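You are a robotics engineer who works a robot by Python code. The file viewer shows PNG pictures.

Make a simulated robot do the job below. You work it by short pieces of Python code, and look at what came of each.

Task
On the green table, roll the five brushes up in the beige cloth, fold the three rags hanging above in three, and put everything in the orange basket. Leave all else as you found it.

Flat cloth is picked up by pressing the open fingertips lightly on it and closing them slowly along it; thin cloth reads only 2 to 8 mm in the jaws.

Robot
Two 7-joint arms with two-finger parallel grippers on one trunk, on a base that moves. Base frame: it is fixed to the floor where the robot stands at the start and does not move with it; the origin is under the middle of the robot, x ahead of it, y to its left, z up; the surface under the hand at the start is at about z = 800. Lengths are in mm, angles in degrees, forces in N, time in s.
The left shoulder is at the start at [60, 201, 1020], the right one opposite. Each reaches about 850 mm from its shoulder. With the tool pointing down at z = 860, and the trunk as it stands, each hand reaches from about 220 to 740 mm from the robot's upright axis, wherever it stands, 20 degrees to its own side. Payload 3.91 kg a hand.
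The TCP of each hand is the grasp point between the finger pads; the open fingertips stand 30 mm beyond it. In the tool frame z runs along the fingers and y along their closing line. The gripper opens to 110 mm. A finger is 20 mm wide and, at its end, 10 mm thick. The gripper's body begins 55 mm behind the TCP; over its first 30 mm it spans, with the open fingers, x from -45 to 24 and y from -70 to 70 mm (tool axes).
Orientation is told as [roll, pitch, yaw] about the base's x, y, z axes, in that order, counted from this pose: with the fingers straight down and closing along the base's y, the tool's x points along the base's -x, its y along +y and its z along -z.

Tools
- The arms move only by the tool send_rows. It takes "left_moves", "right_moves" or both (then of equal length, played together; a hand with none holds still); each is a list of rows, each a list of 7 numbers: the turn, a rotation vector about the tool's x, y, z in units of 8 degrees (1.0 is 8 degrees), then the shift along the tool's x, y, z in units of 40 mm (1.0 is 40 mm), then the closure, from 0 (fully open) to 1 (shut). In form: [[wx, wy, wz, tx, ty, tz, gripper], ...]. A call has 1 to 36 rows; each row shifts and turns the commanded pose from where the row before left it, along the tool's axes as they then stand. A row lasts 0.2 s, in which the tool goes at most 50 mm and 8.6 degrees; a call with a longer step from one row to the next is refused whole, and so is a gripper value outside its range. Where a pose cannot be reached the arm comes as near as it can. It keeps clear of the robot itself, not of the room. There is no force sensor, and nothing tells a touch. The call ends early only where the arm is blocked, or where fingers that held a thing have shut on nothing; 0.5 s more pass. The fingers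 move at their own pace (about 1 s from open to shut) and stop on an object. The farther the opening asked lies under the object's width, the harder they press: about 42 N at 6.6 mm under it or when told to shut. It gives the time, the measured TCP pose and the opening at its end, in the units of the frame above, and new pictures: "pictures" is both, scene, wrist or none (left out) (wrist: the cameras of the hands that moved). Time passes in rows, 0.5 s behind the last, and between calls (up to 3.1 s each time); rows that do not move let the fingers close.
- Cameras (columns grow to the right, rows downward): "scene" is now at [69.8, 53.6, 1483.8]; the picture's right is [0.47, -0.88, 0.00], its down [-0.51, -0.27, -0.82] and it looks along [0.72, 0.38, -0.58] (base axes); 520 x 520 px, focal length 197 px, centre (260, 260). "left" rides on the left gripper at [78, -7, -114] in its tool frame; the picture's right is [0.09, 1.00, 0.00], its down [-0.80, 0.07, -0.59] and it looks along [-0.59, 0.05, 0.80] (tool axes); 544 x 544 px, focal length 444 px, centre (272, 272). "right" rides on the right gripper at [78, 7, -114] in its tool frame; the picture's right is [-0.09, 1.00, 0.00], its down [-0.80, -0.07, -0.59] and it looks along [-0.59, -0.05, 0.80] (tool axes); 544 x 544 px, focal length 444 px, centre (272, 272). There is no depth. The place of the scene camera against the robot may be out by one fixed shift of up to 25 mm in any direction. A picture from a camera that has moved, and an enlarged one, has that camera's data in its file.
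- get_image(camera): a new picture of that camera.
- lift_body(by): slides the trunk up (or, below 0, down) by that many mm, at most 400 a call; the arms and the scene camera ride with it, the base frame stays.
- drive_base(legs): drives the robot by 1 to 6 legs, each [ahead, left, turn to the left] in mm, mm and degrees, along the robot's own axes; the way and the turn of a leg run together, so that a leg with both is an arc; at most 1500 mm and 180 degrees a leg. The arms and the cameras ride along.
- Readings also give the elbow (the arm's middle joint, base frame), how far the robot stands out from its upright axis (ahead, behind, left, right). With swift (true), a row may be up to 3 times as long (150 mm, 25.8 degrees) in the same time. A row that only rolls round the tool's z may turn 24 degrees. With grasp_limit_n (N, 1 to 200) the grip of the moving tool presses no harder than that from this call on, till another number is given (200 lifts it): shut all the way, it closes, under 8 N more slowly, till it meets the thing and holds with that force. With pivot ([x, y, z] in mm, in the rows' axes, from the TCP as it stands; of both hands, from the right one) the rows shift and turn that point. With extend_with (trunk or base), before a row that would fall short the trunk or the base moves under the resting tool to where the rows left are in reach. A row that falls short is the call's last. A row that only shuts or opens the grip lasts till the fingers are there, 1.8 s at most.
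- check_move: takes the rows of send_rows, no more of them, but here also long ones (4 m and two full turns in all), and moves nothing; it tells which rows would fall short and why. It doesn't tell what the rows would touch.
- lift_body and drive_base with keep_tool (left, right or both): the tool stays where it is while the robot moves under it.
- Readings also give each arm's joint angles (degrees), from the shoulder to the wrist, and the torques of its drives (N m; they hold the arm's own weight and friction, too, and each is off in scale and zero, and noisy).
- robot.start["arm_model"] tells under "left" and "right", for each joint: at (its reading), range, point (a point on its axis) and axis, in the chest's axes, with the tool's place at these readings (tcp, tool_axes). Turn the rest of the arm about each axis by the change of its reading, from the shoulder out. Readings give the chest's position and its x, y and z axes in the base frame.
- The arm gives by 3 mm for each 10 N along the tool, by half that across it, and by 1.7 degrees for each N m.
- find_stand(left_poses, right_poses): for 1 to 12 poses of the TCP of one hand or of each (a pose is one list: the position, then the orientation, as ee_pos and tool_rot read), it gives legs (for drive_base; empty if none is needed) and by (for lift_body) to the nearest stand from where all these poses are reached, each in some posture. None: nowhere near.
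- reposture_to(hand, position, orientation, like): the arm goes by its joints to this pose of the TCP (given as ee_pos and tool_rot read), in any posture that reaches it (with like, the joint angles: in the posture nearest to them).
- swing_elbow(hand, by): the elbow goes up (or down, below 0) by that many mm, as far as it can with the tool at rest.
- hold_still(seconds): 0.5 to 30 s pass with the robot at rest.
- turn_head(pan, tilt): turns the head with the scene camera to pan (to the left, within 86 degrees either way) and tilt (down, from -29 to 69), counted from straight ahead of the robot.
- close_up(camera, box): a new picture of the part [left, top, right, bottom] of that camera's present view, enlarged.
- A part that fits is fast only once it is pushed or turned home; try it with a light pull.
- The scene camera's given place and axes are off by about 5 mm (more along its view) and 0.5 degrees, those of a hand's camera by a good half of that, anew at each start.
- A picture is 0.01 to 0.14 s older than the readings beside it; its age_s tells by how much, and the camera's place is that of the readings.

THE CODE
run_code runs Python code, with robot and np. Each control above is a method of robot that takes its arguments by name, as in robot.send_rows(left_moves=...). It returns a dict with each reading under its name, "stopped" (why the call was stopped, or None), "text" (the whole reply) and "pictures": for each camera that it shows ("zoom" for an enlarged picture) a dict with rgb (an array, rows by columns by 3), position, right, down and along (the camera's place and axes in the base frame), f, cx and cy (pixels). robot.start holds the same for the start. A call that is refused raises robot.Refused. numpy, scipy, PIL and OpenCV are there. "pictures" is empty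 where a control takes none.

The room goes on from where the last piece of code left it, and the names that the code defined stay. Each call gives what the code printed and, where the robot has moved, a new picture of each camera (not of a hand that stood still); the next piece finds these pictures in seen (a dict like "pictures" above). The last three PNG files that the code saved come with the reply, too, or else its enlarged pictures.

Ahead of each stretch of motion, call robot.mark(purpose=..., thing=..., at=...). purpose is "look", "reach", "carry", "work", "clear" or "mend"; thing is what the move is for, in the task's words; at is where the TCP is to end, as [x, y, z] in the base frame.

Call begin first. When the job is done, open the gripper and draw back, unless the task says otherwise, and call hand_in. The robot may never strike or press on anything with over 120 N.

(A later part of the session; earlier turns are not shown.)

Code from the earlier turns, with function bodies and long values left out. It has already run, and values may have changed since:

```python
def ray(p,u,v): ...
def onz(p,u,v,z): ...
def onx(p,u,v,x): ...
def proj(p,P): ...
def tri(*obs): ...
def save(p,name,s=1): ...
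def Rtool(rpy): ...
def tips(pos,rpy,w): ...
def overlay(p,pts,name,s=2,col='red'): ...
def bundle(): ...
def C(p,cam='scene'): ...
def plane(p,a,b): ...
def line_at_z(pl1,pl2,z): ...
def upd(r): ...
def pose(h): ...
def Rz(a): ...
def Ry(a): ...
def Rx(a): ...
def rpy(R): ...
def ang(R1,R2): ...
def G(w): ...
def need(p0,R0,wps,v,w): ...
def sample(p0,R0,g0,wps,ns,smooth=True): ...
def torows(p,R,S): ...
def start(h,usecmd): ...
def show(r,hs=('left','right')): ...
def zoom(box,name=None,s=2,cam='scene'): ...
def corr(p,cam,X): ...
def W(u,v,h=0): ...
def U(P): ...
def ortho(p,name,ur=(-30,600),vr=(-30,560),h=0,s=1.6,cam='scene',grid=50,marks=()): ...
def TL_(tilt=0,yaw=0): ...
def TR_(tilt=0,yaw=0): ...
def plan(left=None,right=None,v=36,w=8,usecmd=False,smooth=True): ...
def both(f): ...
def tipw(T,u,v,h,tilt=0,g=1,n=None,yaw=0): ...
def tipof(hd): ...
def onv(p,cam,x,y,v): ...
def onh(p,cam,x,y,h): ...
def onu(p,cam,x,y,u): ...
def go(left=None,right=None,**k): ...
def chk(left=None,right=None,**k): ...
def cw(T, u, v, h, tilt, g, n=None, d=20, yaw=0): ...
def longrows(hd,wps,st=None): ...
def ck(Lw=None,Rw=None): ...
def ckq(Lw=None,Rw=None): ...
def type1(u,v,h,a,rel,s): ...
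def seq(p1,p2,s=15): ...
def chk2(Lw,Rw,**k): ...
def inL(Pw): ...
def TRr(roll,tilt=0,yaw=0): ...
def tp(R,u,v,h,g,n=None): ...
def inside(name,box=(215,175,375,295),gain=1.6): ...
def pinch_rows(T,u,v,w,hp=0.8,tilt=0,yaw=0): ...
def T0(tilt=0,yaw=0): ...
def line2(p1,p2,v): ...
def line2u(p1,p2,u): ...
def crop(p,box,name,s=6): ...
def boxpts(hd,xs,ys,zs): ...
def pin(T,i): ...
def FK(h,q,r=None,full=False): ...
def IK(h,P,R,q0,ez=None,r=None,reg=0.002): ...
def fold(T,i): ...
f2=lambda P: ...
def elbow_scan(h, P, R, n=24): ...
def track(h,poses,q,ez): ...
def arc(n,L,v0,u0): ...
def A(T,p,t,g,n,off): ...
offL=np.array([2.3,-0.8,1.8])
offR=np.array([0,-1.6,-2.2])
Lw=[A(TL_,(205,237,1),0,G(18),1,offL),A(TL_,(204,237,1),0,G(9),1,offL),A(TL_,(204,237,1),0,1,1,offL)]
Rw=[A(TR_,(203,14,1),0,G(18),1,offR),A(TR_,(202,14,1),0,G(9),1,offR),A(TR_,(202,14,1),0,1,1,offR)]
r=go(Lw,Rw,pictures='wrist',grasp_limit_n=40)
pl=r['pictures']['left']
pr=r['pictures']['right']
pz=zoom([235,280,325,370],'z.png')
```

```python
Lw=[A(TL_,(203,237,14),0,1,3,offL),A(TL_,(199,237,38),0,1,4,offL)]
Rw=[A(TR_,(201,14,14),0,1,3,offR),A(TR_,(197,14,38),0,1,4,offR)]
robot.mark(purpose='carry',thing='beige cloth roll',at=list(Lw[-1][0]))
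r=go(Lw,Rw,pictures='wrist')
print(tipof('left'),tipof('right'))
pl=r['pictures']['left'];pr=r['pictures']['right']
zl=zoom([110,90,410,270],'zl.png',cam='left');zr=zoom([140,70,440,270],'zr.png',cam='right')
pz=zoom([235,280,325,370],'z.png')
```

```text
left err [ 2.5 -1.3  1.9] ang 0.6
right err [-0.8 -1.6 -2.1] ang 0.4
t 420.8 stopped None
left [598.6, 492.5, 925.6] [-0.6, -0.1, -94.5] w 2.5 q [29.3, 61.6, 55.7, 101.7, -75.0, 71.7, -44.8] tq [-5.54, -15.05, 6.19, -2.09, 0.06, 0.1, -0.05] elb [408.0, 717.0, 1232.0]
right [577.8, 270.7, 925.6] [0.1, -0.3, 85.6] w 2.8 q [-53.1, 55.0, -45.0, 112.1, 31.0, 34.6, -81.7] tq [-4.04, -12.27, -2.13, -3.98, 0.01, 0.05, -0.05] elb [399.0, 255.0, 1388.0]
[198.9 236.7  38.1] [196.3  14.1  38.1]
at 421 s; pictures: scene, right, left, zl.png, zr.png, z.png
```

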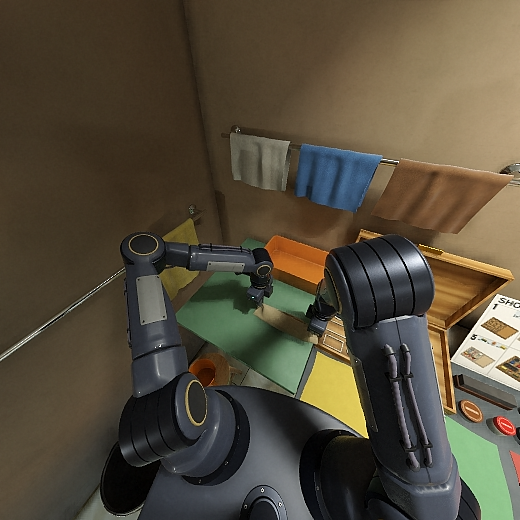

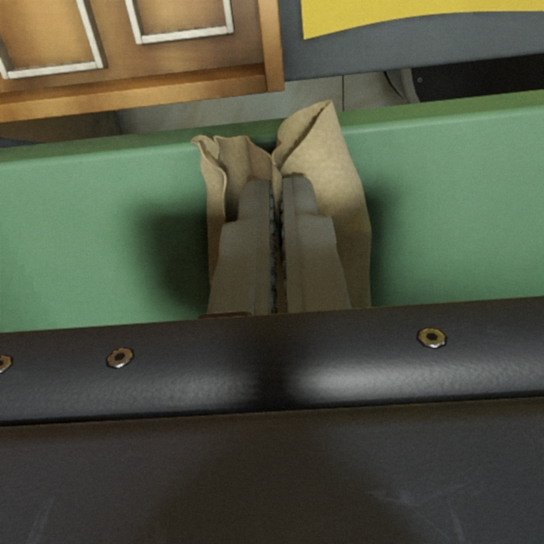

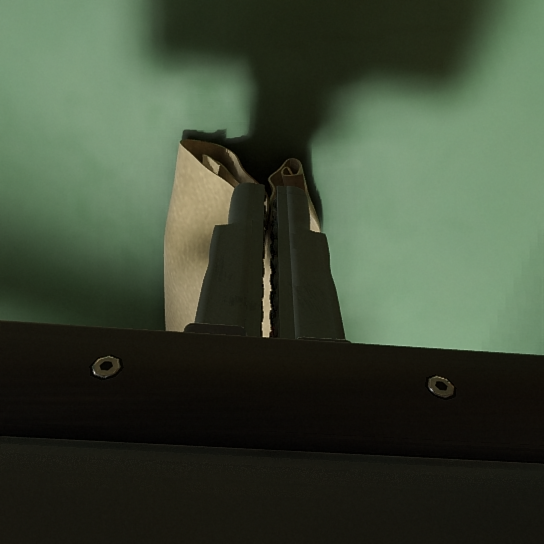

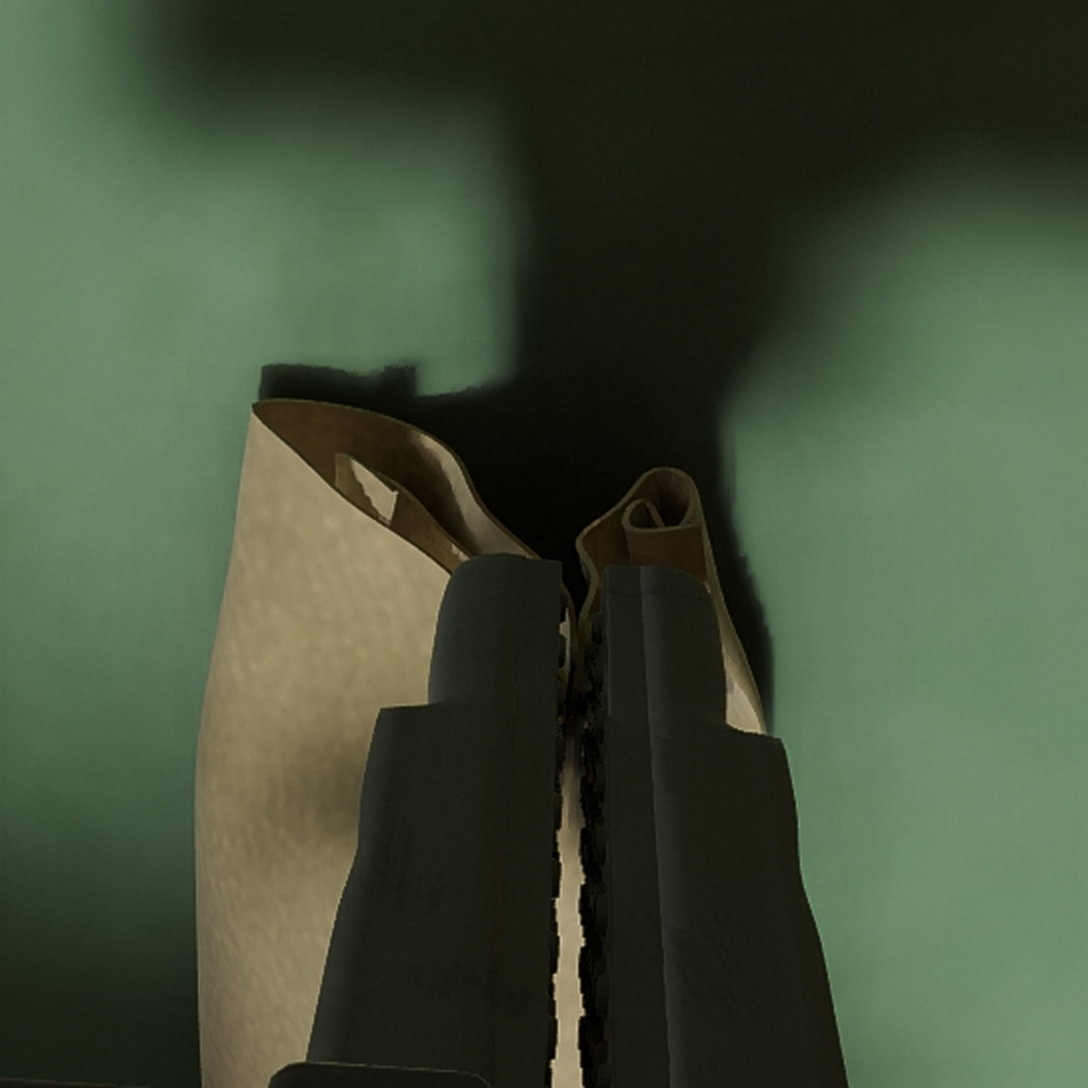

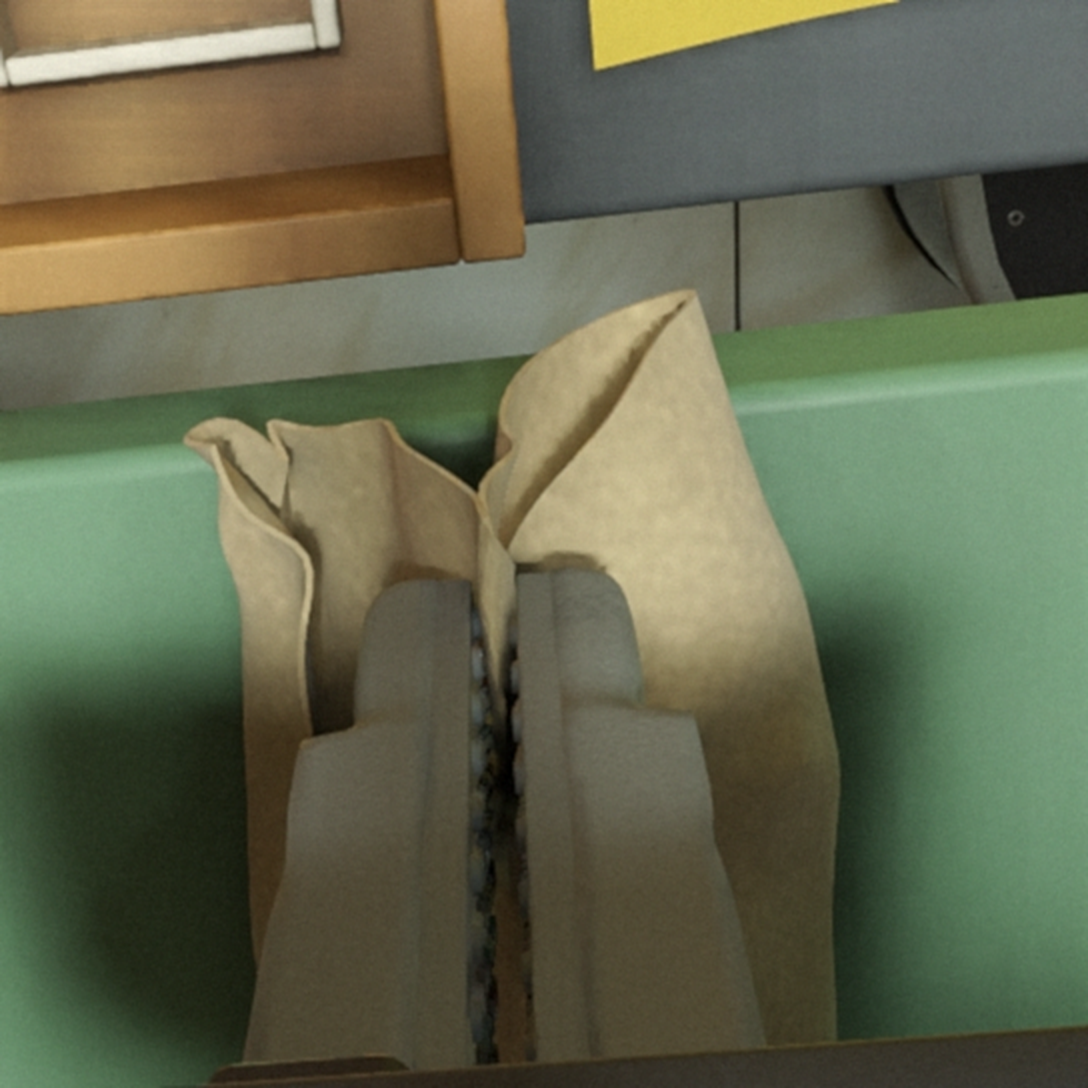

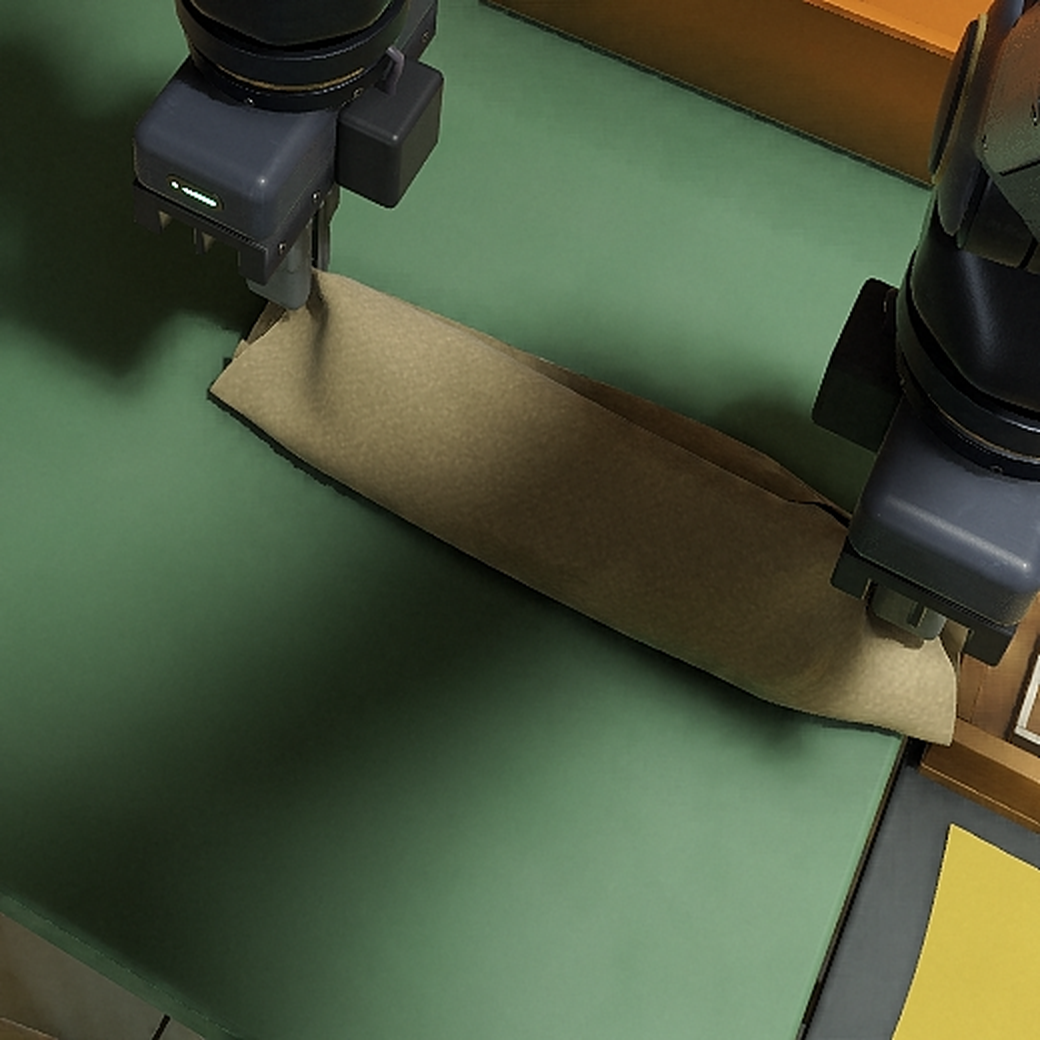

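```python
Lw=[A(TL_,(194,237,55),0,1,3,offL),A(TL_,(191,237,70),0,1,3,offL)]
Rw=[A(TR_,(192,14,55),0,1,3,offR),A(TR_,(190,14,70),0,1,3,offR)]
robot.mark(purpose='carry',thing='beige cloth roll',at=list(Lw[-1][0]))
r=go(Lw,Rw,pictures='wrist')
print(tipof('left'),tipof('right'))
pl=r['pictures']['left'];pr=r['pictures']['right']
zl=zoom([110,70,410,270],'zl.png',cam='left');zr=zoom([140,60,440,270],'zr.png',cam='right')
pz=zoom([235,280,325,370],'z.png')
```

```text
left err [ 2.3 -0.7  2.4] ang 0.6
right err [-0.7 -2.  -2. ] ang 0.3
t 422.8 stopped None
left [590.5, 493.7, 958.1] [-0.6, -0.1, -94.6] w 2.5 q [29.7, 57.2, 58.4, 103.2, -70.8, 73.6, -45.6] tq [-4.63, -14.21, 5.69, -2.88, 0.06, 0.12, -0.05] elb [395.0, 718.0, 1254.0]
right [570.9, 270.8, 957.7] [0.1, -0.3, 85.5] w 2.8 q [-57.7, 50.9, -48.6, 113.0, 27.9, 38.8, -78.8] tq [-3.31, -10.69, -1.87, -4.48, -0.02, 0.02, -0.05] elb [375.0, 244.0, 1407.0]
[190.8 237.2  70.6] [189.4  13.7  70.2]
at 423 s; pictures: scene, right, left, zl.png, zr.png, z.png
```

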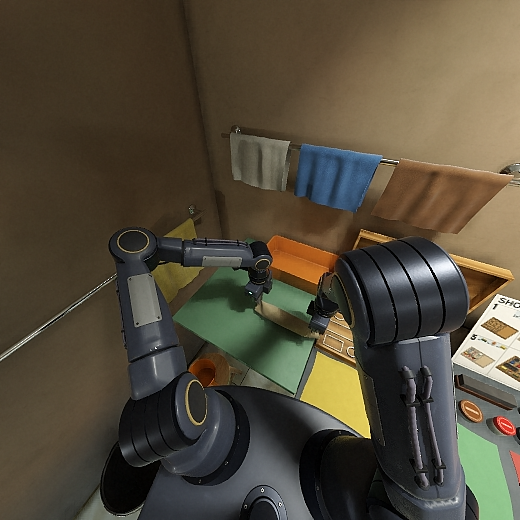

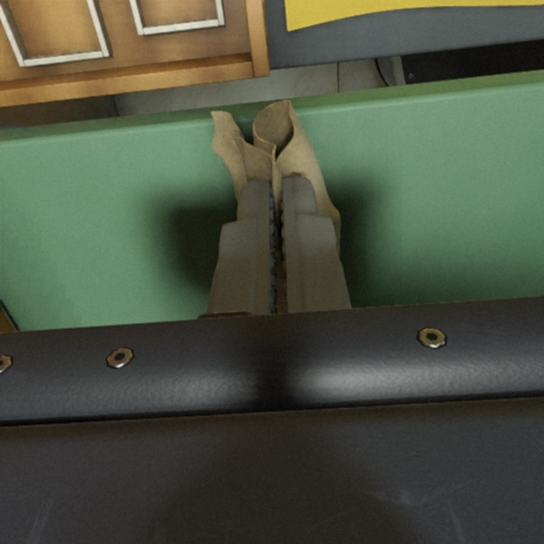

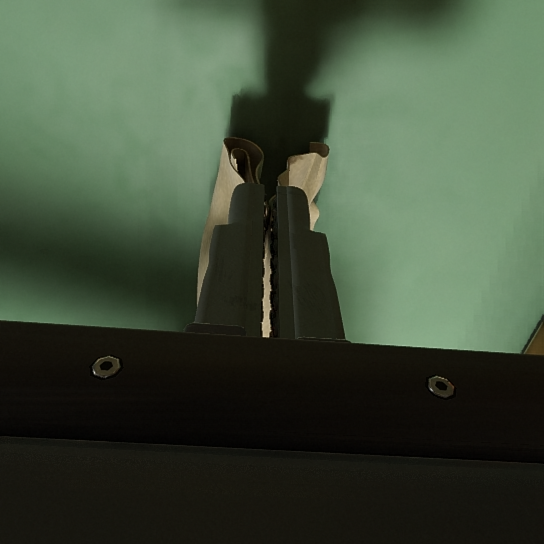

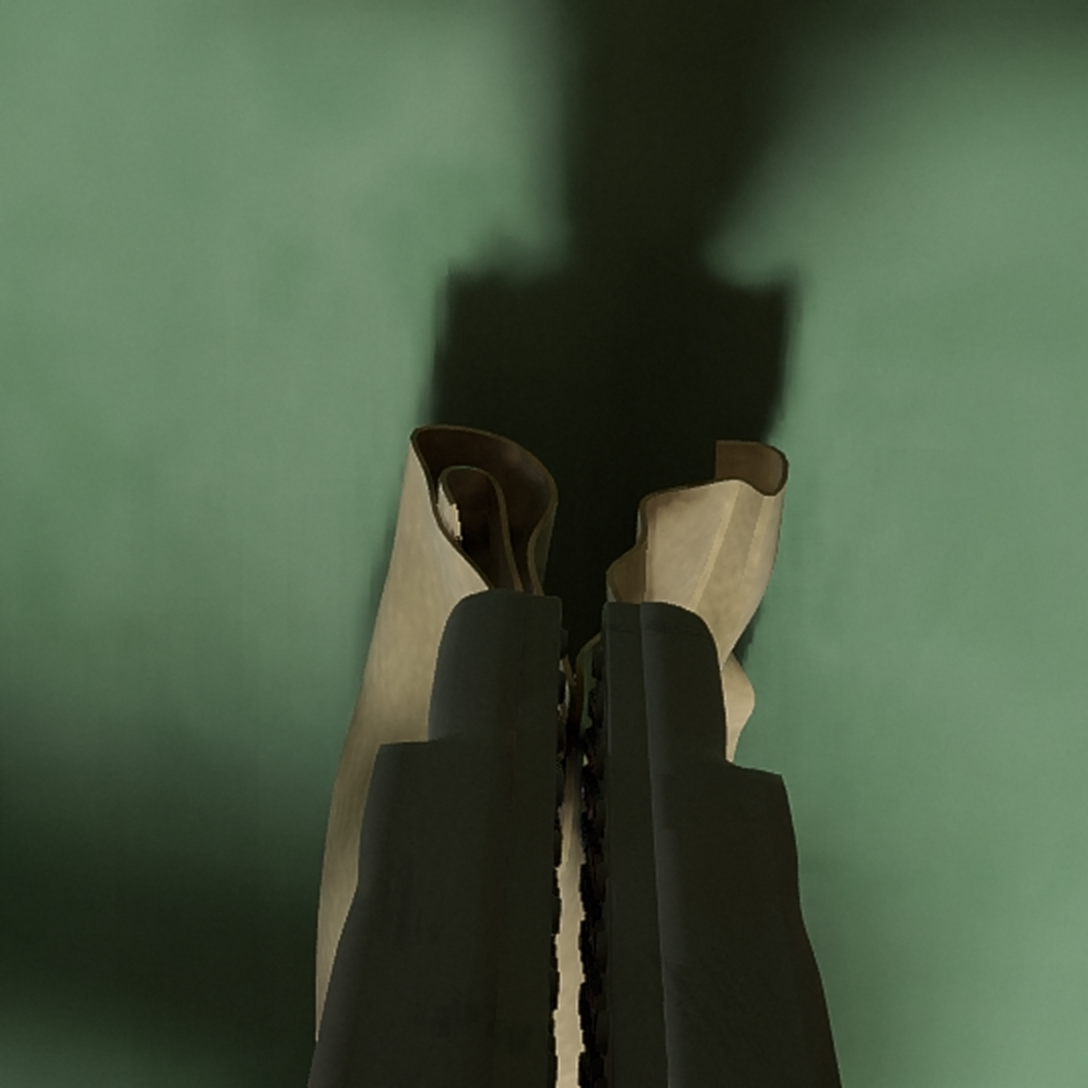

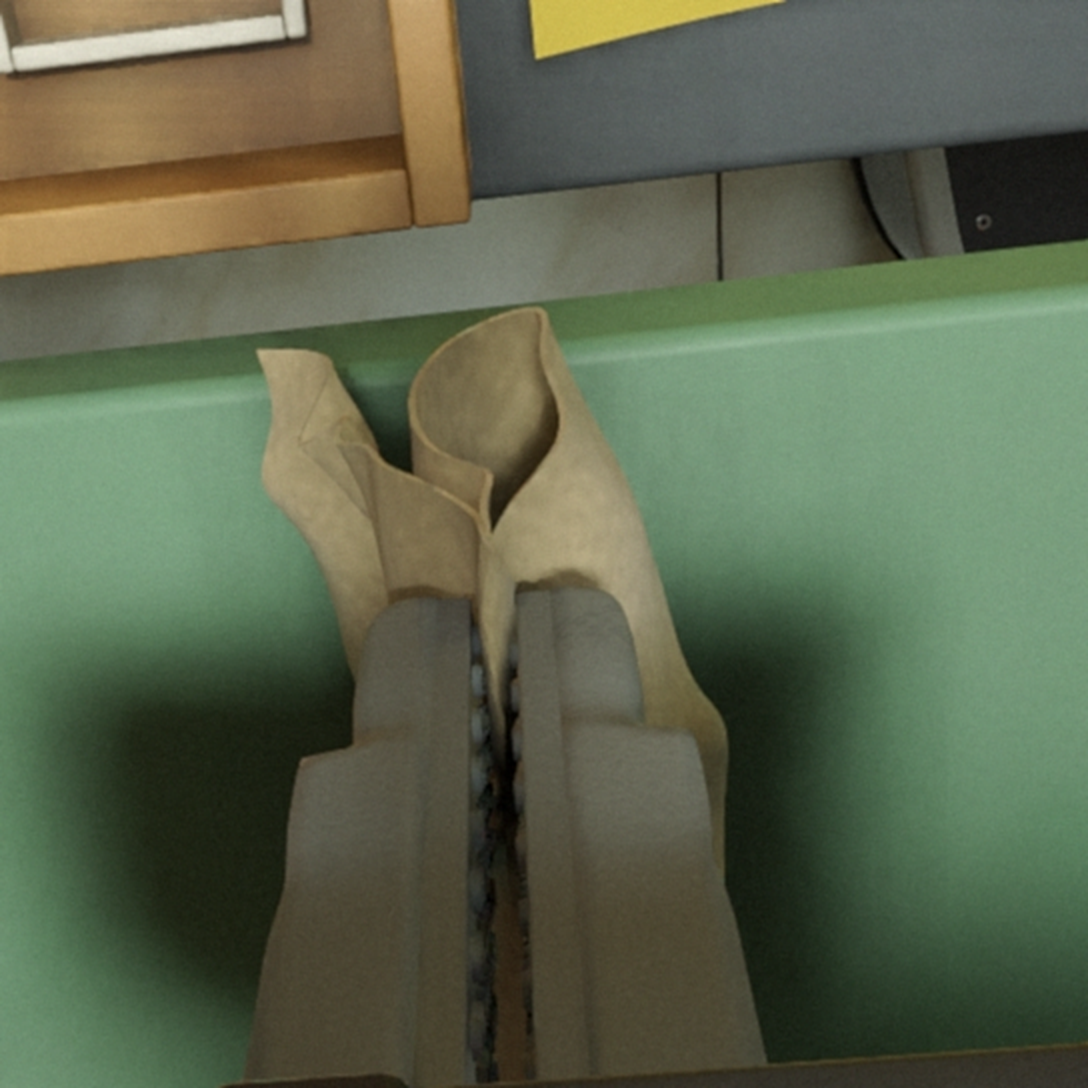

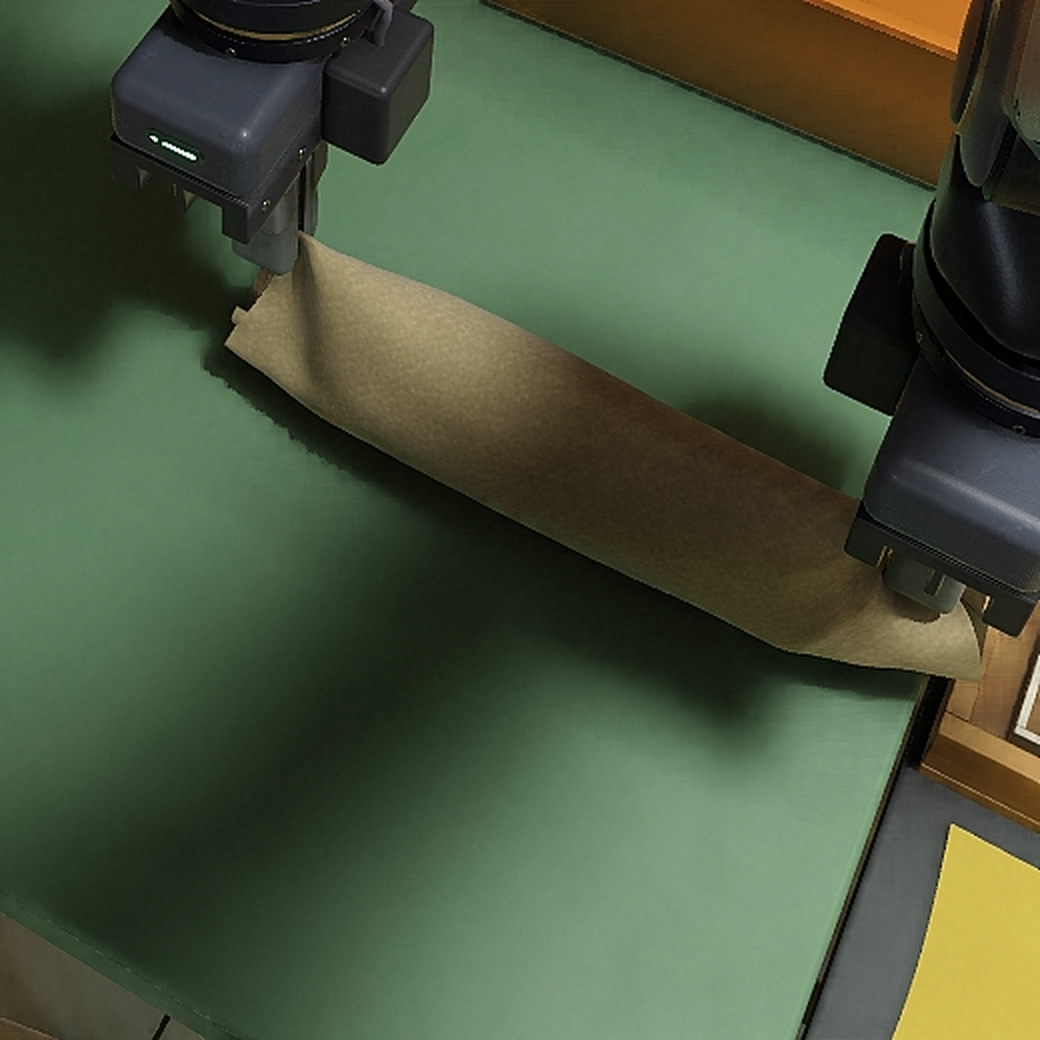

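```python
def carry(u,dv,h,t,n): return A(TL_,(u,237+dv,h),t,1,n,offL),A(TR_,(u-1,14+dv,h),t,1,n,offR)
pts=[carry(186,15,73,0,2),carry(165,135,75,0,7),carry(160,150,75,0,2)]
Lw=[p[0] for p in pts];Rw=[p[1] for p in pts]
full=pts+[carry(140,266,72,0,7),carry(150,266,54,6,3),carry(215,266,14,28,6)]
chk2([p[0] for p in full],[p[1] for p in full])
if chk2(Lw,Rw):
    robot.mark(purpose='carry',thing='beige cloth roll',at=list(full[-1][0][0]))
    r=go(Lw,Rw,pictures='wrist')
    print(tipof('left'),tipof('right'))
    pl=r['pictures']['left'];pr=r['pictures']['right']
    pz=zoom([200,255,300,355],'z.png')
```

```text
27 every row is in reach
11 every row is in reach
left err [ 2.5 -1.   1.9] ang 0.2
right err [-0.8 -1.5 -0.6] ang 0.3
t 426.2 stopped None
left [571.8, 645.4, 962.6] [-0.2, 0.0, -94.6] w 2.5 q [51.1, 51.0, 62.1, 100.2, -69.4, 73.1, -69.0] tq [-4.27, -14.39, 5.61, -2.4, -0.02, -0.01, -0.02] elb [302.0, 772.0, 1261.0]
right [552.0, 423.3, 964.1] [0.1, -0.3, 85.5] w 2.8 q [-68.4, 63.9, -45.1, 94.0, 32.4, 50.6, -60.4] tq [-3.44, -15.16, -2.9, -4.8, -0.02, 0.0, -0.03] elb [332.0, 316.0, 1368.0]
[160.2 387.   75.1] [158.3 164.2  76.6]
at 426 s; pictures: scene, right, left, z.png
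```

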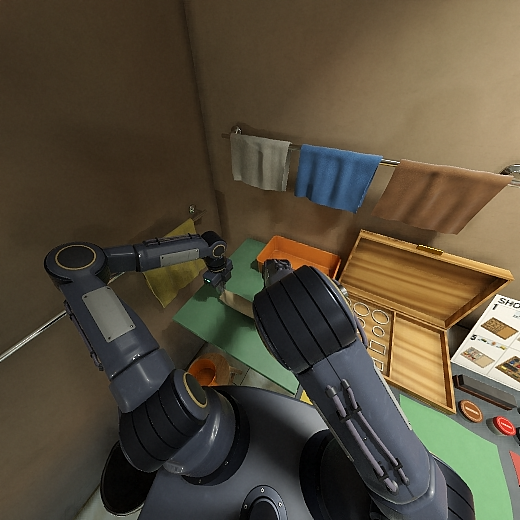

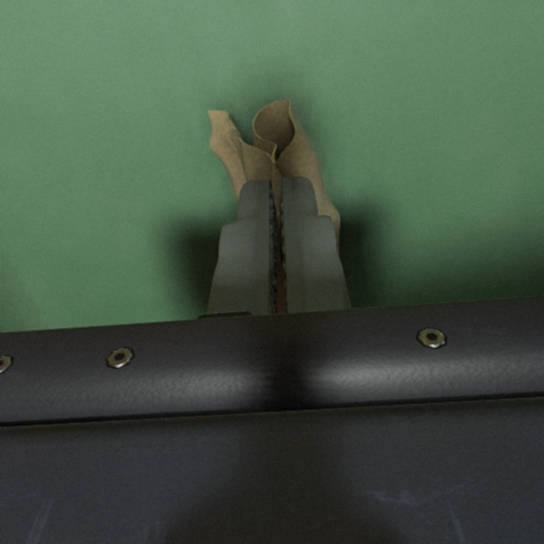

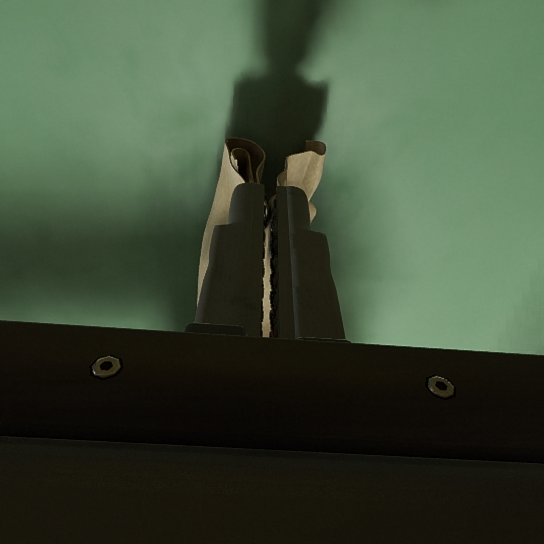

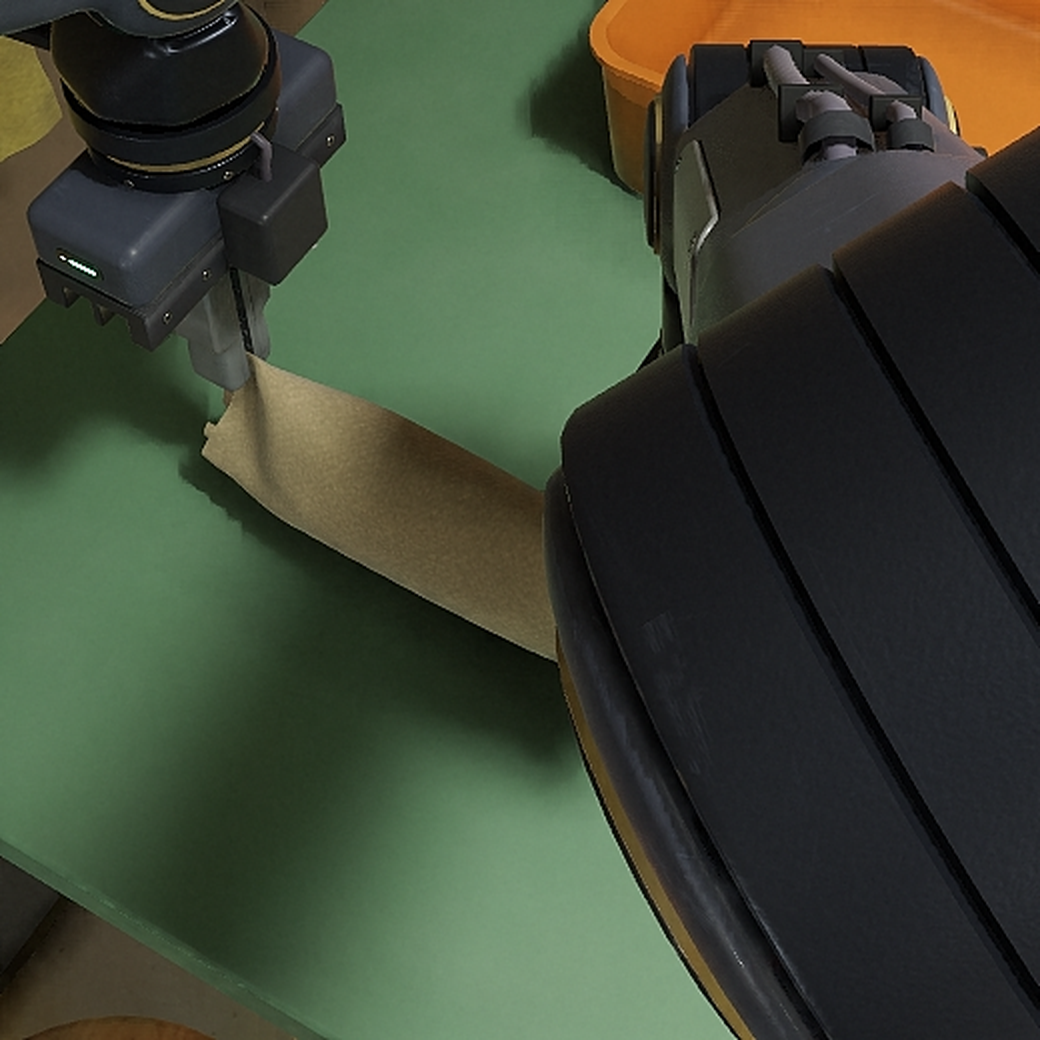

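```python
print(W(140,497,0),W(280,497,0))
full=[carry(156,175,75,0,2),carry(142,250,72,0,4),carry(141,260,66,0,2),carry(152,260,54,5,2),carry(185,260,36,16,3),carry(218,260,16,27,4)]
Lw=[p[0] for p in full];Rw=[p[1] for p in full]
if chk2(Lw,Rw):
    robot.mark(purpose='carry',thing='beige cloth roll',at=list(Lw[-1][0]))
    r=go(Lw,Rw,pictures='wrist')
    print(tipof('left'),tipof('right'))
    pl=r['pictures']['left'];pr=r['pictures']['right']; save(pl,'l.png',2); save(pr,'r.png',2)
    pz=zoom([180,245,280,345],'z.png')
```

```text
[560.4 756.7 857.5] [700.  745.4 857.5]
17 every row is in reach
left err [ 2.7 -1.4  1.8] ang 0.3
right err [-0.6 -2.   0.3] ang 0.4
t 430.9 stopped None
left [652.2, 748.9, 900.2] [-27.3, 0.0, -94.5] w 2.5 q [27.8, 75.8, 44.8, 38.4, -70.7, 103.5, -101.2] tq [-6.2, -19.76, 3.07, -2.45, -0.07, 0.37, 0.03] elb [440.9, 704.0, 1156.0]
right [632.4, 526.7, 902.7] [27.0, -0.4, 85.5] w 2.8 q [-37.0, 93.6, -33.2, 27.0, 36.2, 92.5, -49.3] tq [-6.05, -21.66, -0.67, -6.26, 0.31, 0.43, -0.02] elb [490.0, 329.0, 1180.0]
[218.4 496.6  16. ] [216.6 273.7  18.5]
at 431 s; pictures: scene, right, left, l.png, r.png, z.png
```

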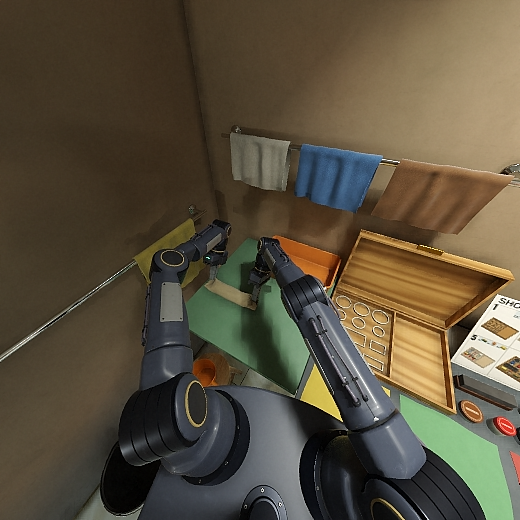

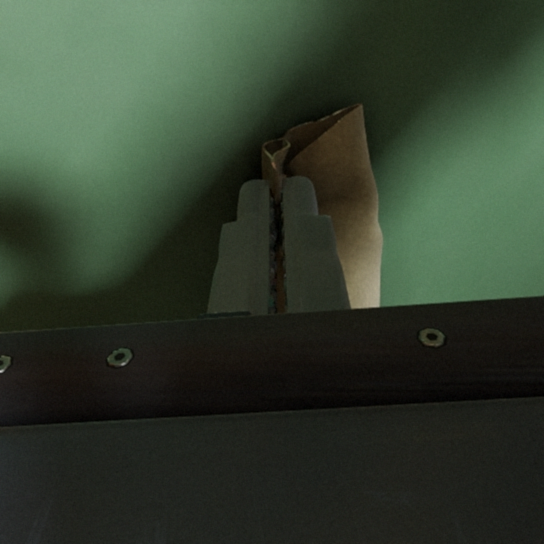

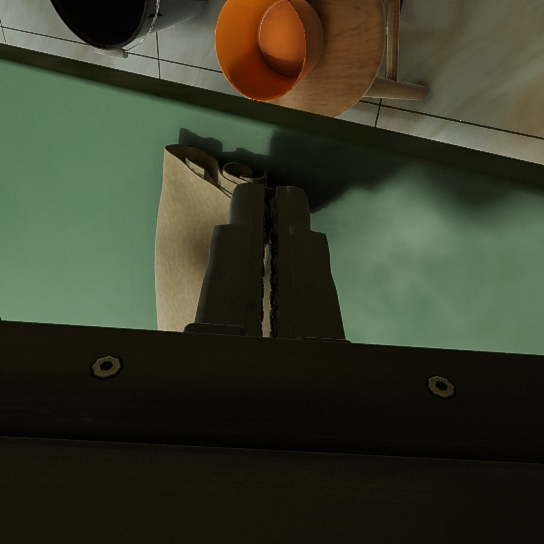

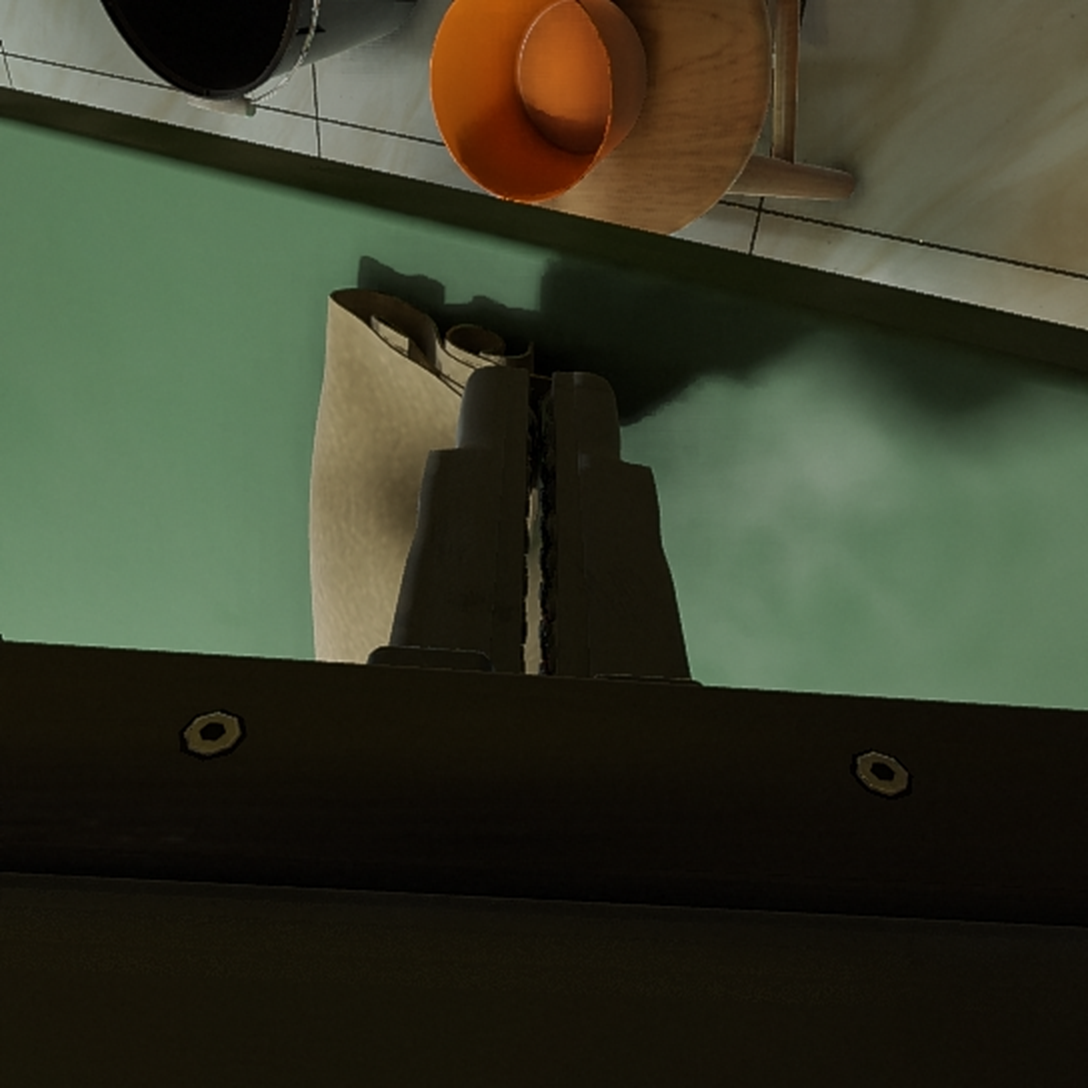

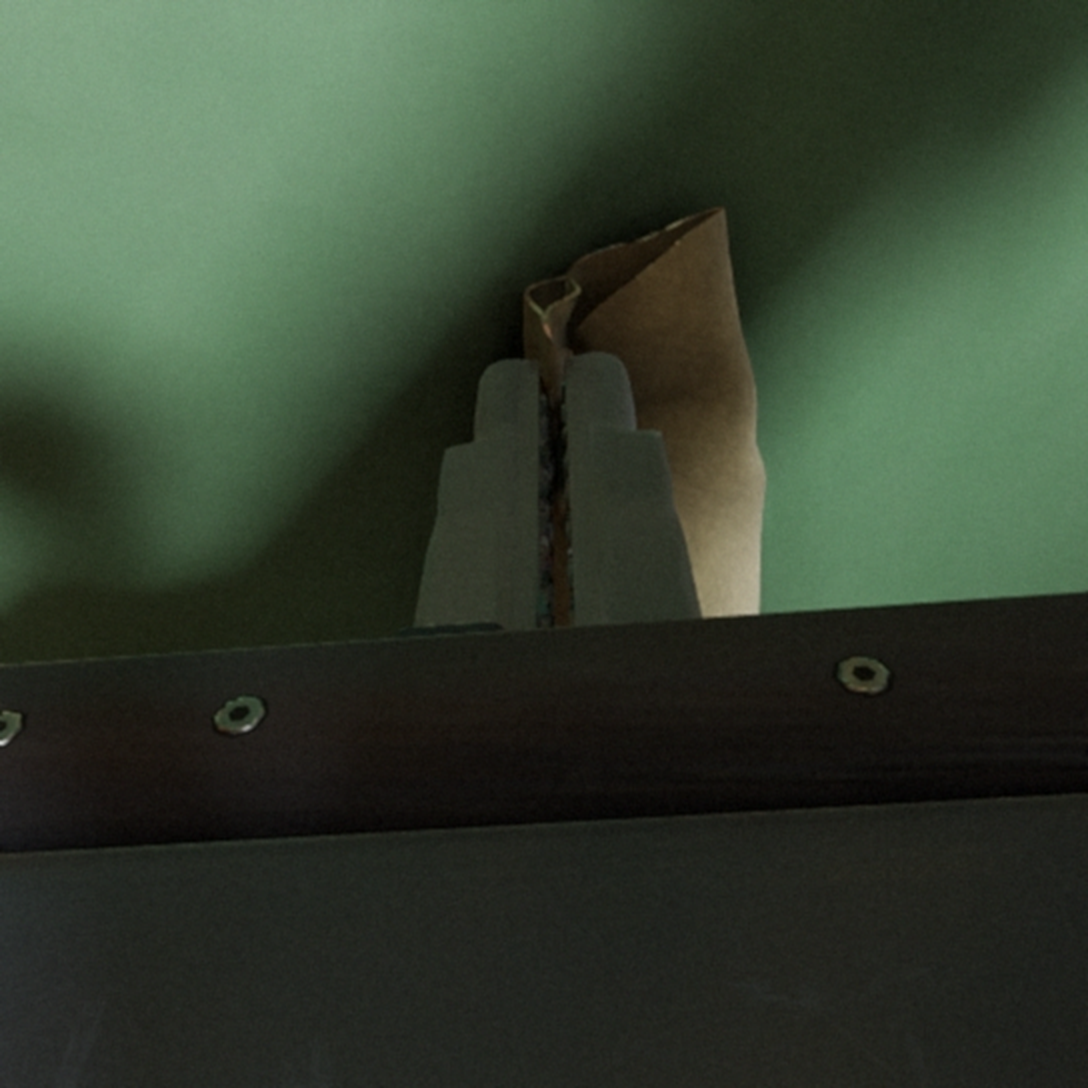

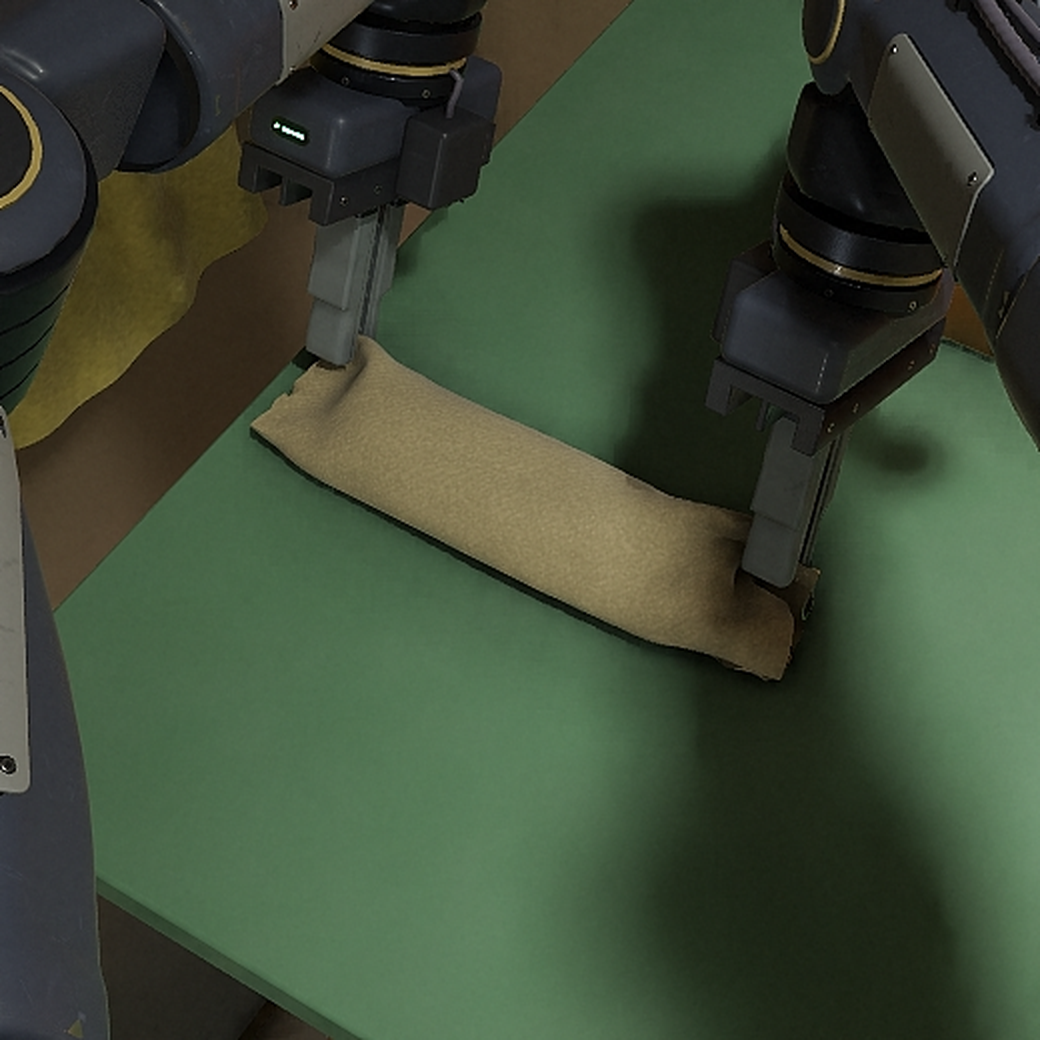

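```python
Lw=[A(TL_,(219,497,16),26,G(13),1,offL),A(TL_,(220,497,17),25,G(13),2,offL),A(TL_,(234,497,50),12,G(16),2,offL),A(TL_,(225,480,110),-5,G(22),3,offL)]
Rw=[A(TR_,(218,274,16),26,G(13),1,offR),A(TR_,(219,274,17),25,G(13),2,offR),A(TR_,(232,274,50),12,G(16),2,offR),A(TR_,(225,250,110),-5,G(22),3,offR)]
if chk2(Lw,Rw):
    robot.mark(purpose='clear',thing='beige cloth roll',at=list(Lw[-1][0]))
    r=go(Lw,Rw,pictures='wrist')
    print(tipof('left'),tipof('right'))
    pl=r['pictures']['left'];pr=r['pictures']['right']
    zl=zoom([120,40,400,240],'zl.png',cam='left');zr=zoom([170,60,450,300],'zr.png',cam='right')
    pz=zoom([190,250,280,340],'z.png')
```

```text
8 every row is in reach
left err [ 2.4 -1.7  2.1] ang 0.3
right err [-0.1 -2.9 -0.1] ang 0.7
t 433.3 stopped None
left [641.3, 732.4, 997.7] [4.8, -0.2, -94.6] w 22.5 q [49.0, 53.8, 62.7, 77.6, -67.3, 77.1, -87.2] tq [-4.34, -16.79, 5.71, -2.56, 0.06, -0.06, -0.02] elb [316.0, 771.0, 1247.0]
right [622.7, 502.6, 999.5] [-4.8, -0.6, 85.7] w 22.8 q [-63.0, 72.2, -46.6, 67.0, 28.3, 63.1, -51.4] tq [-4.37, -17.43, -2.84, -5.92, -0.05, 0.02, -0.03] elb [362.0, 342.0, 1326.0]
[225.1 479.2 110.3] [225.  249.1 112.1]
at 433 s; pictures: scene, right, left, zl.png, zr.png, z.png
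```

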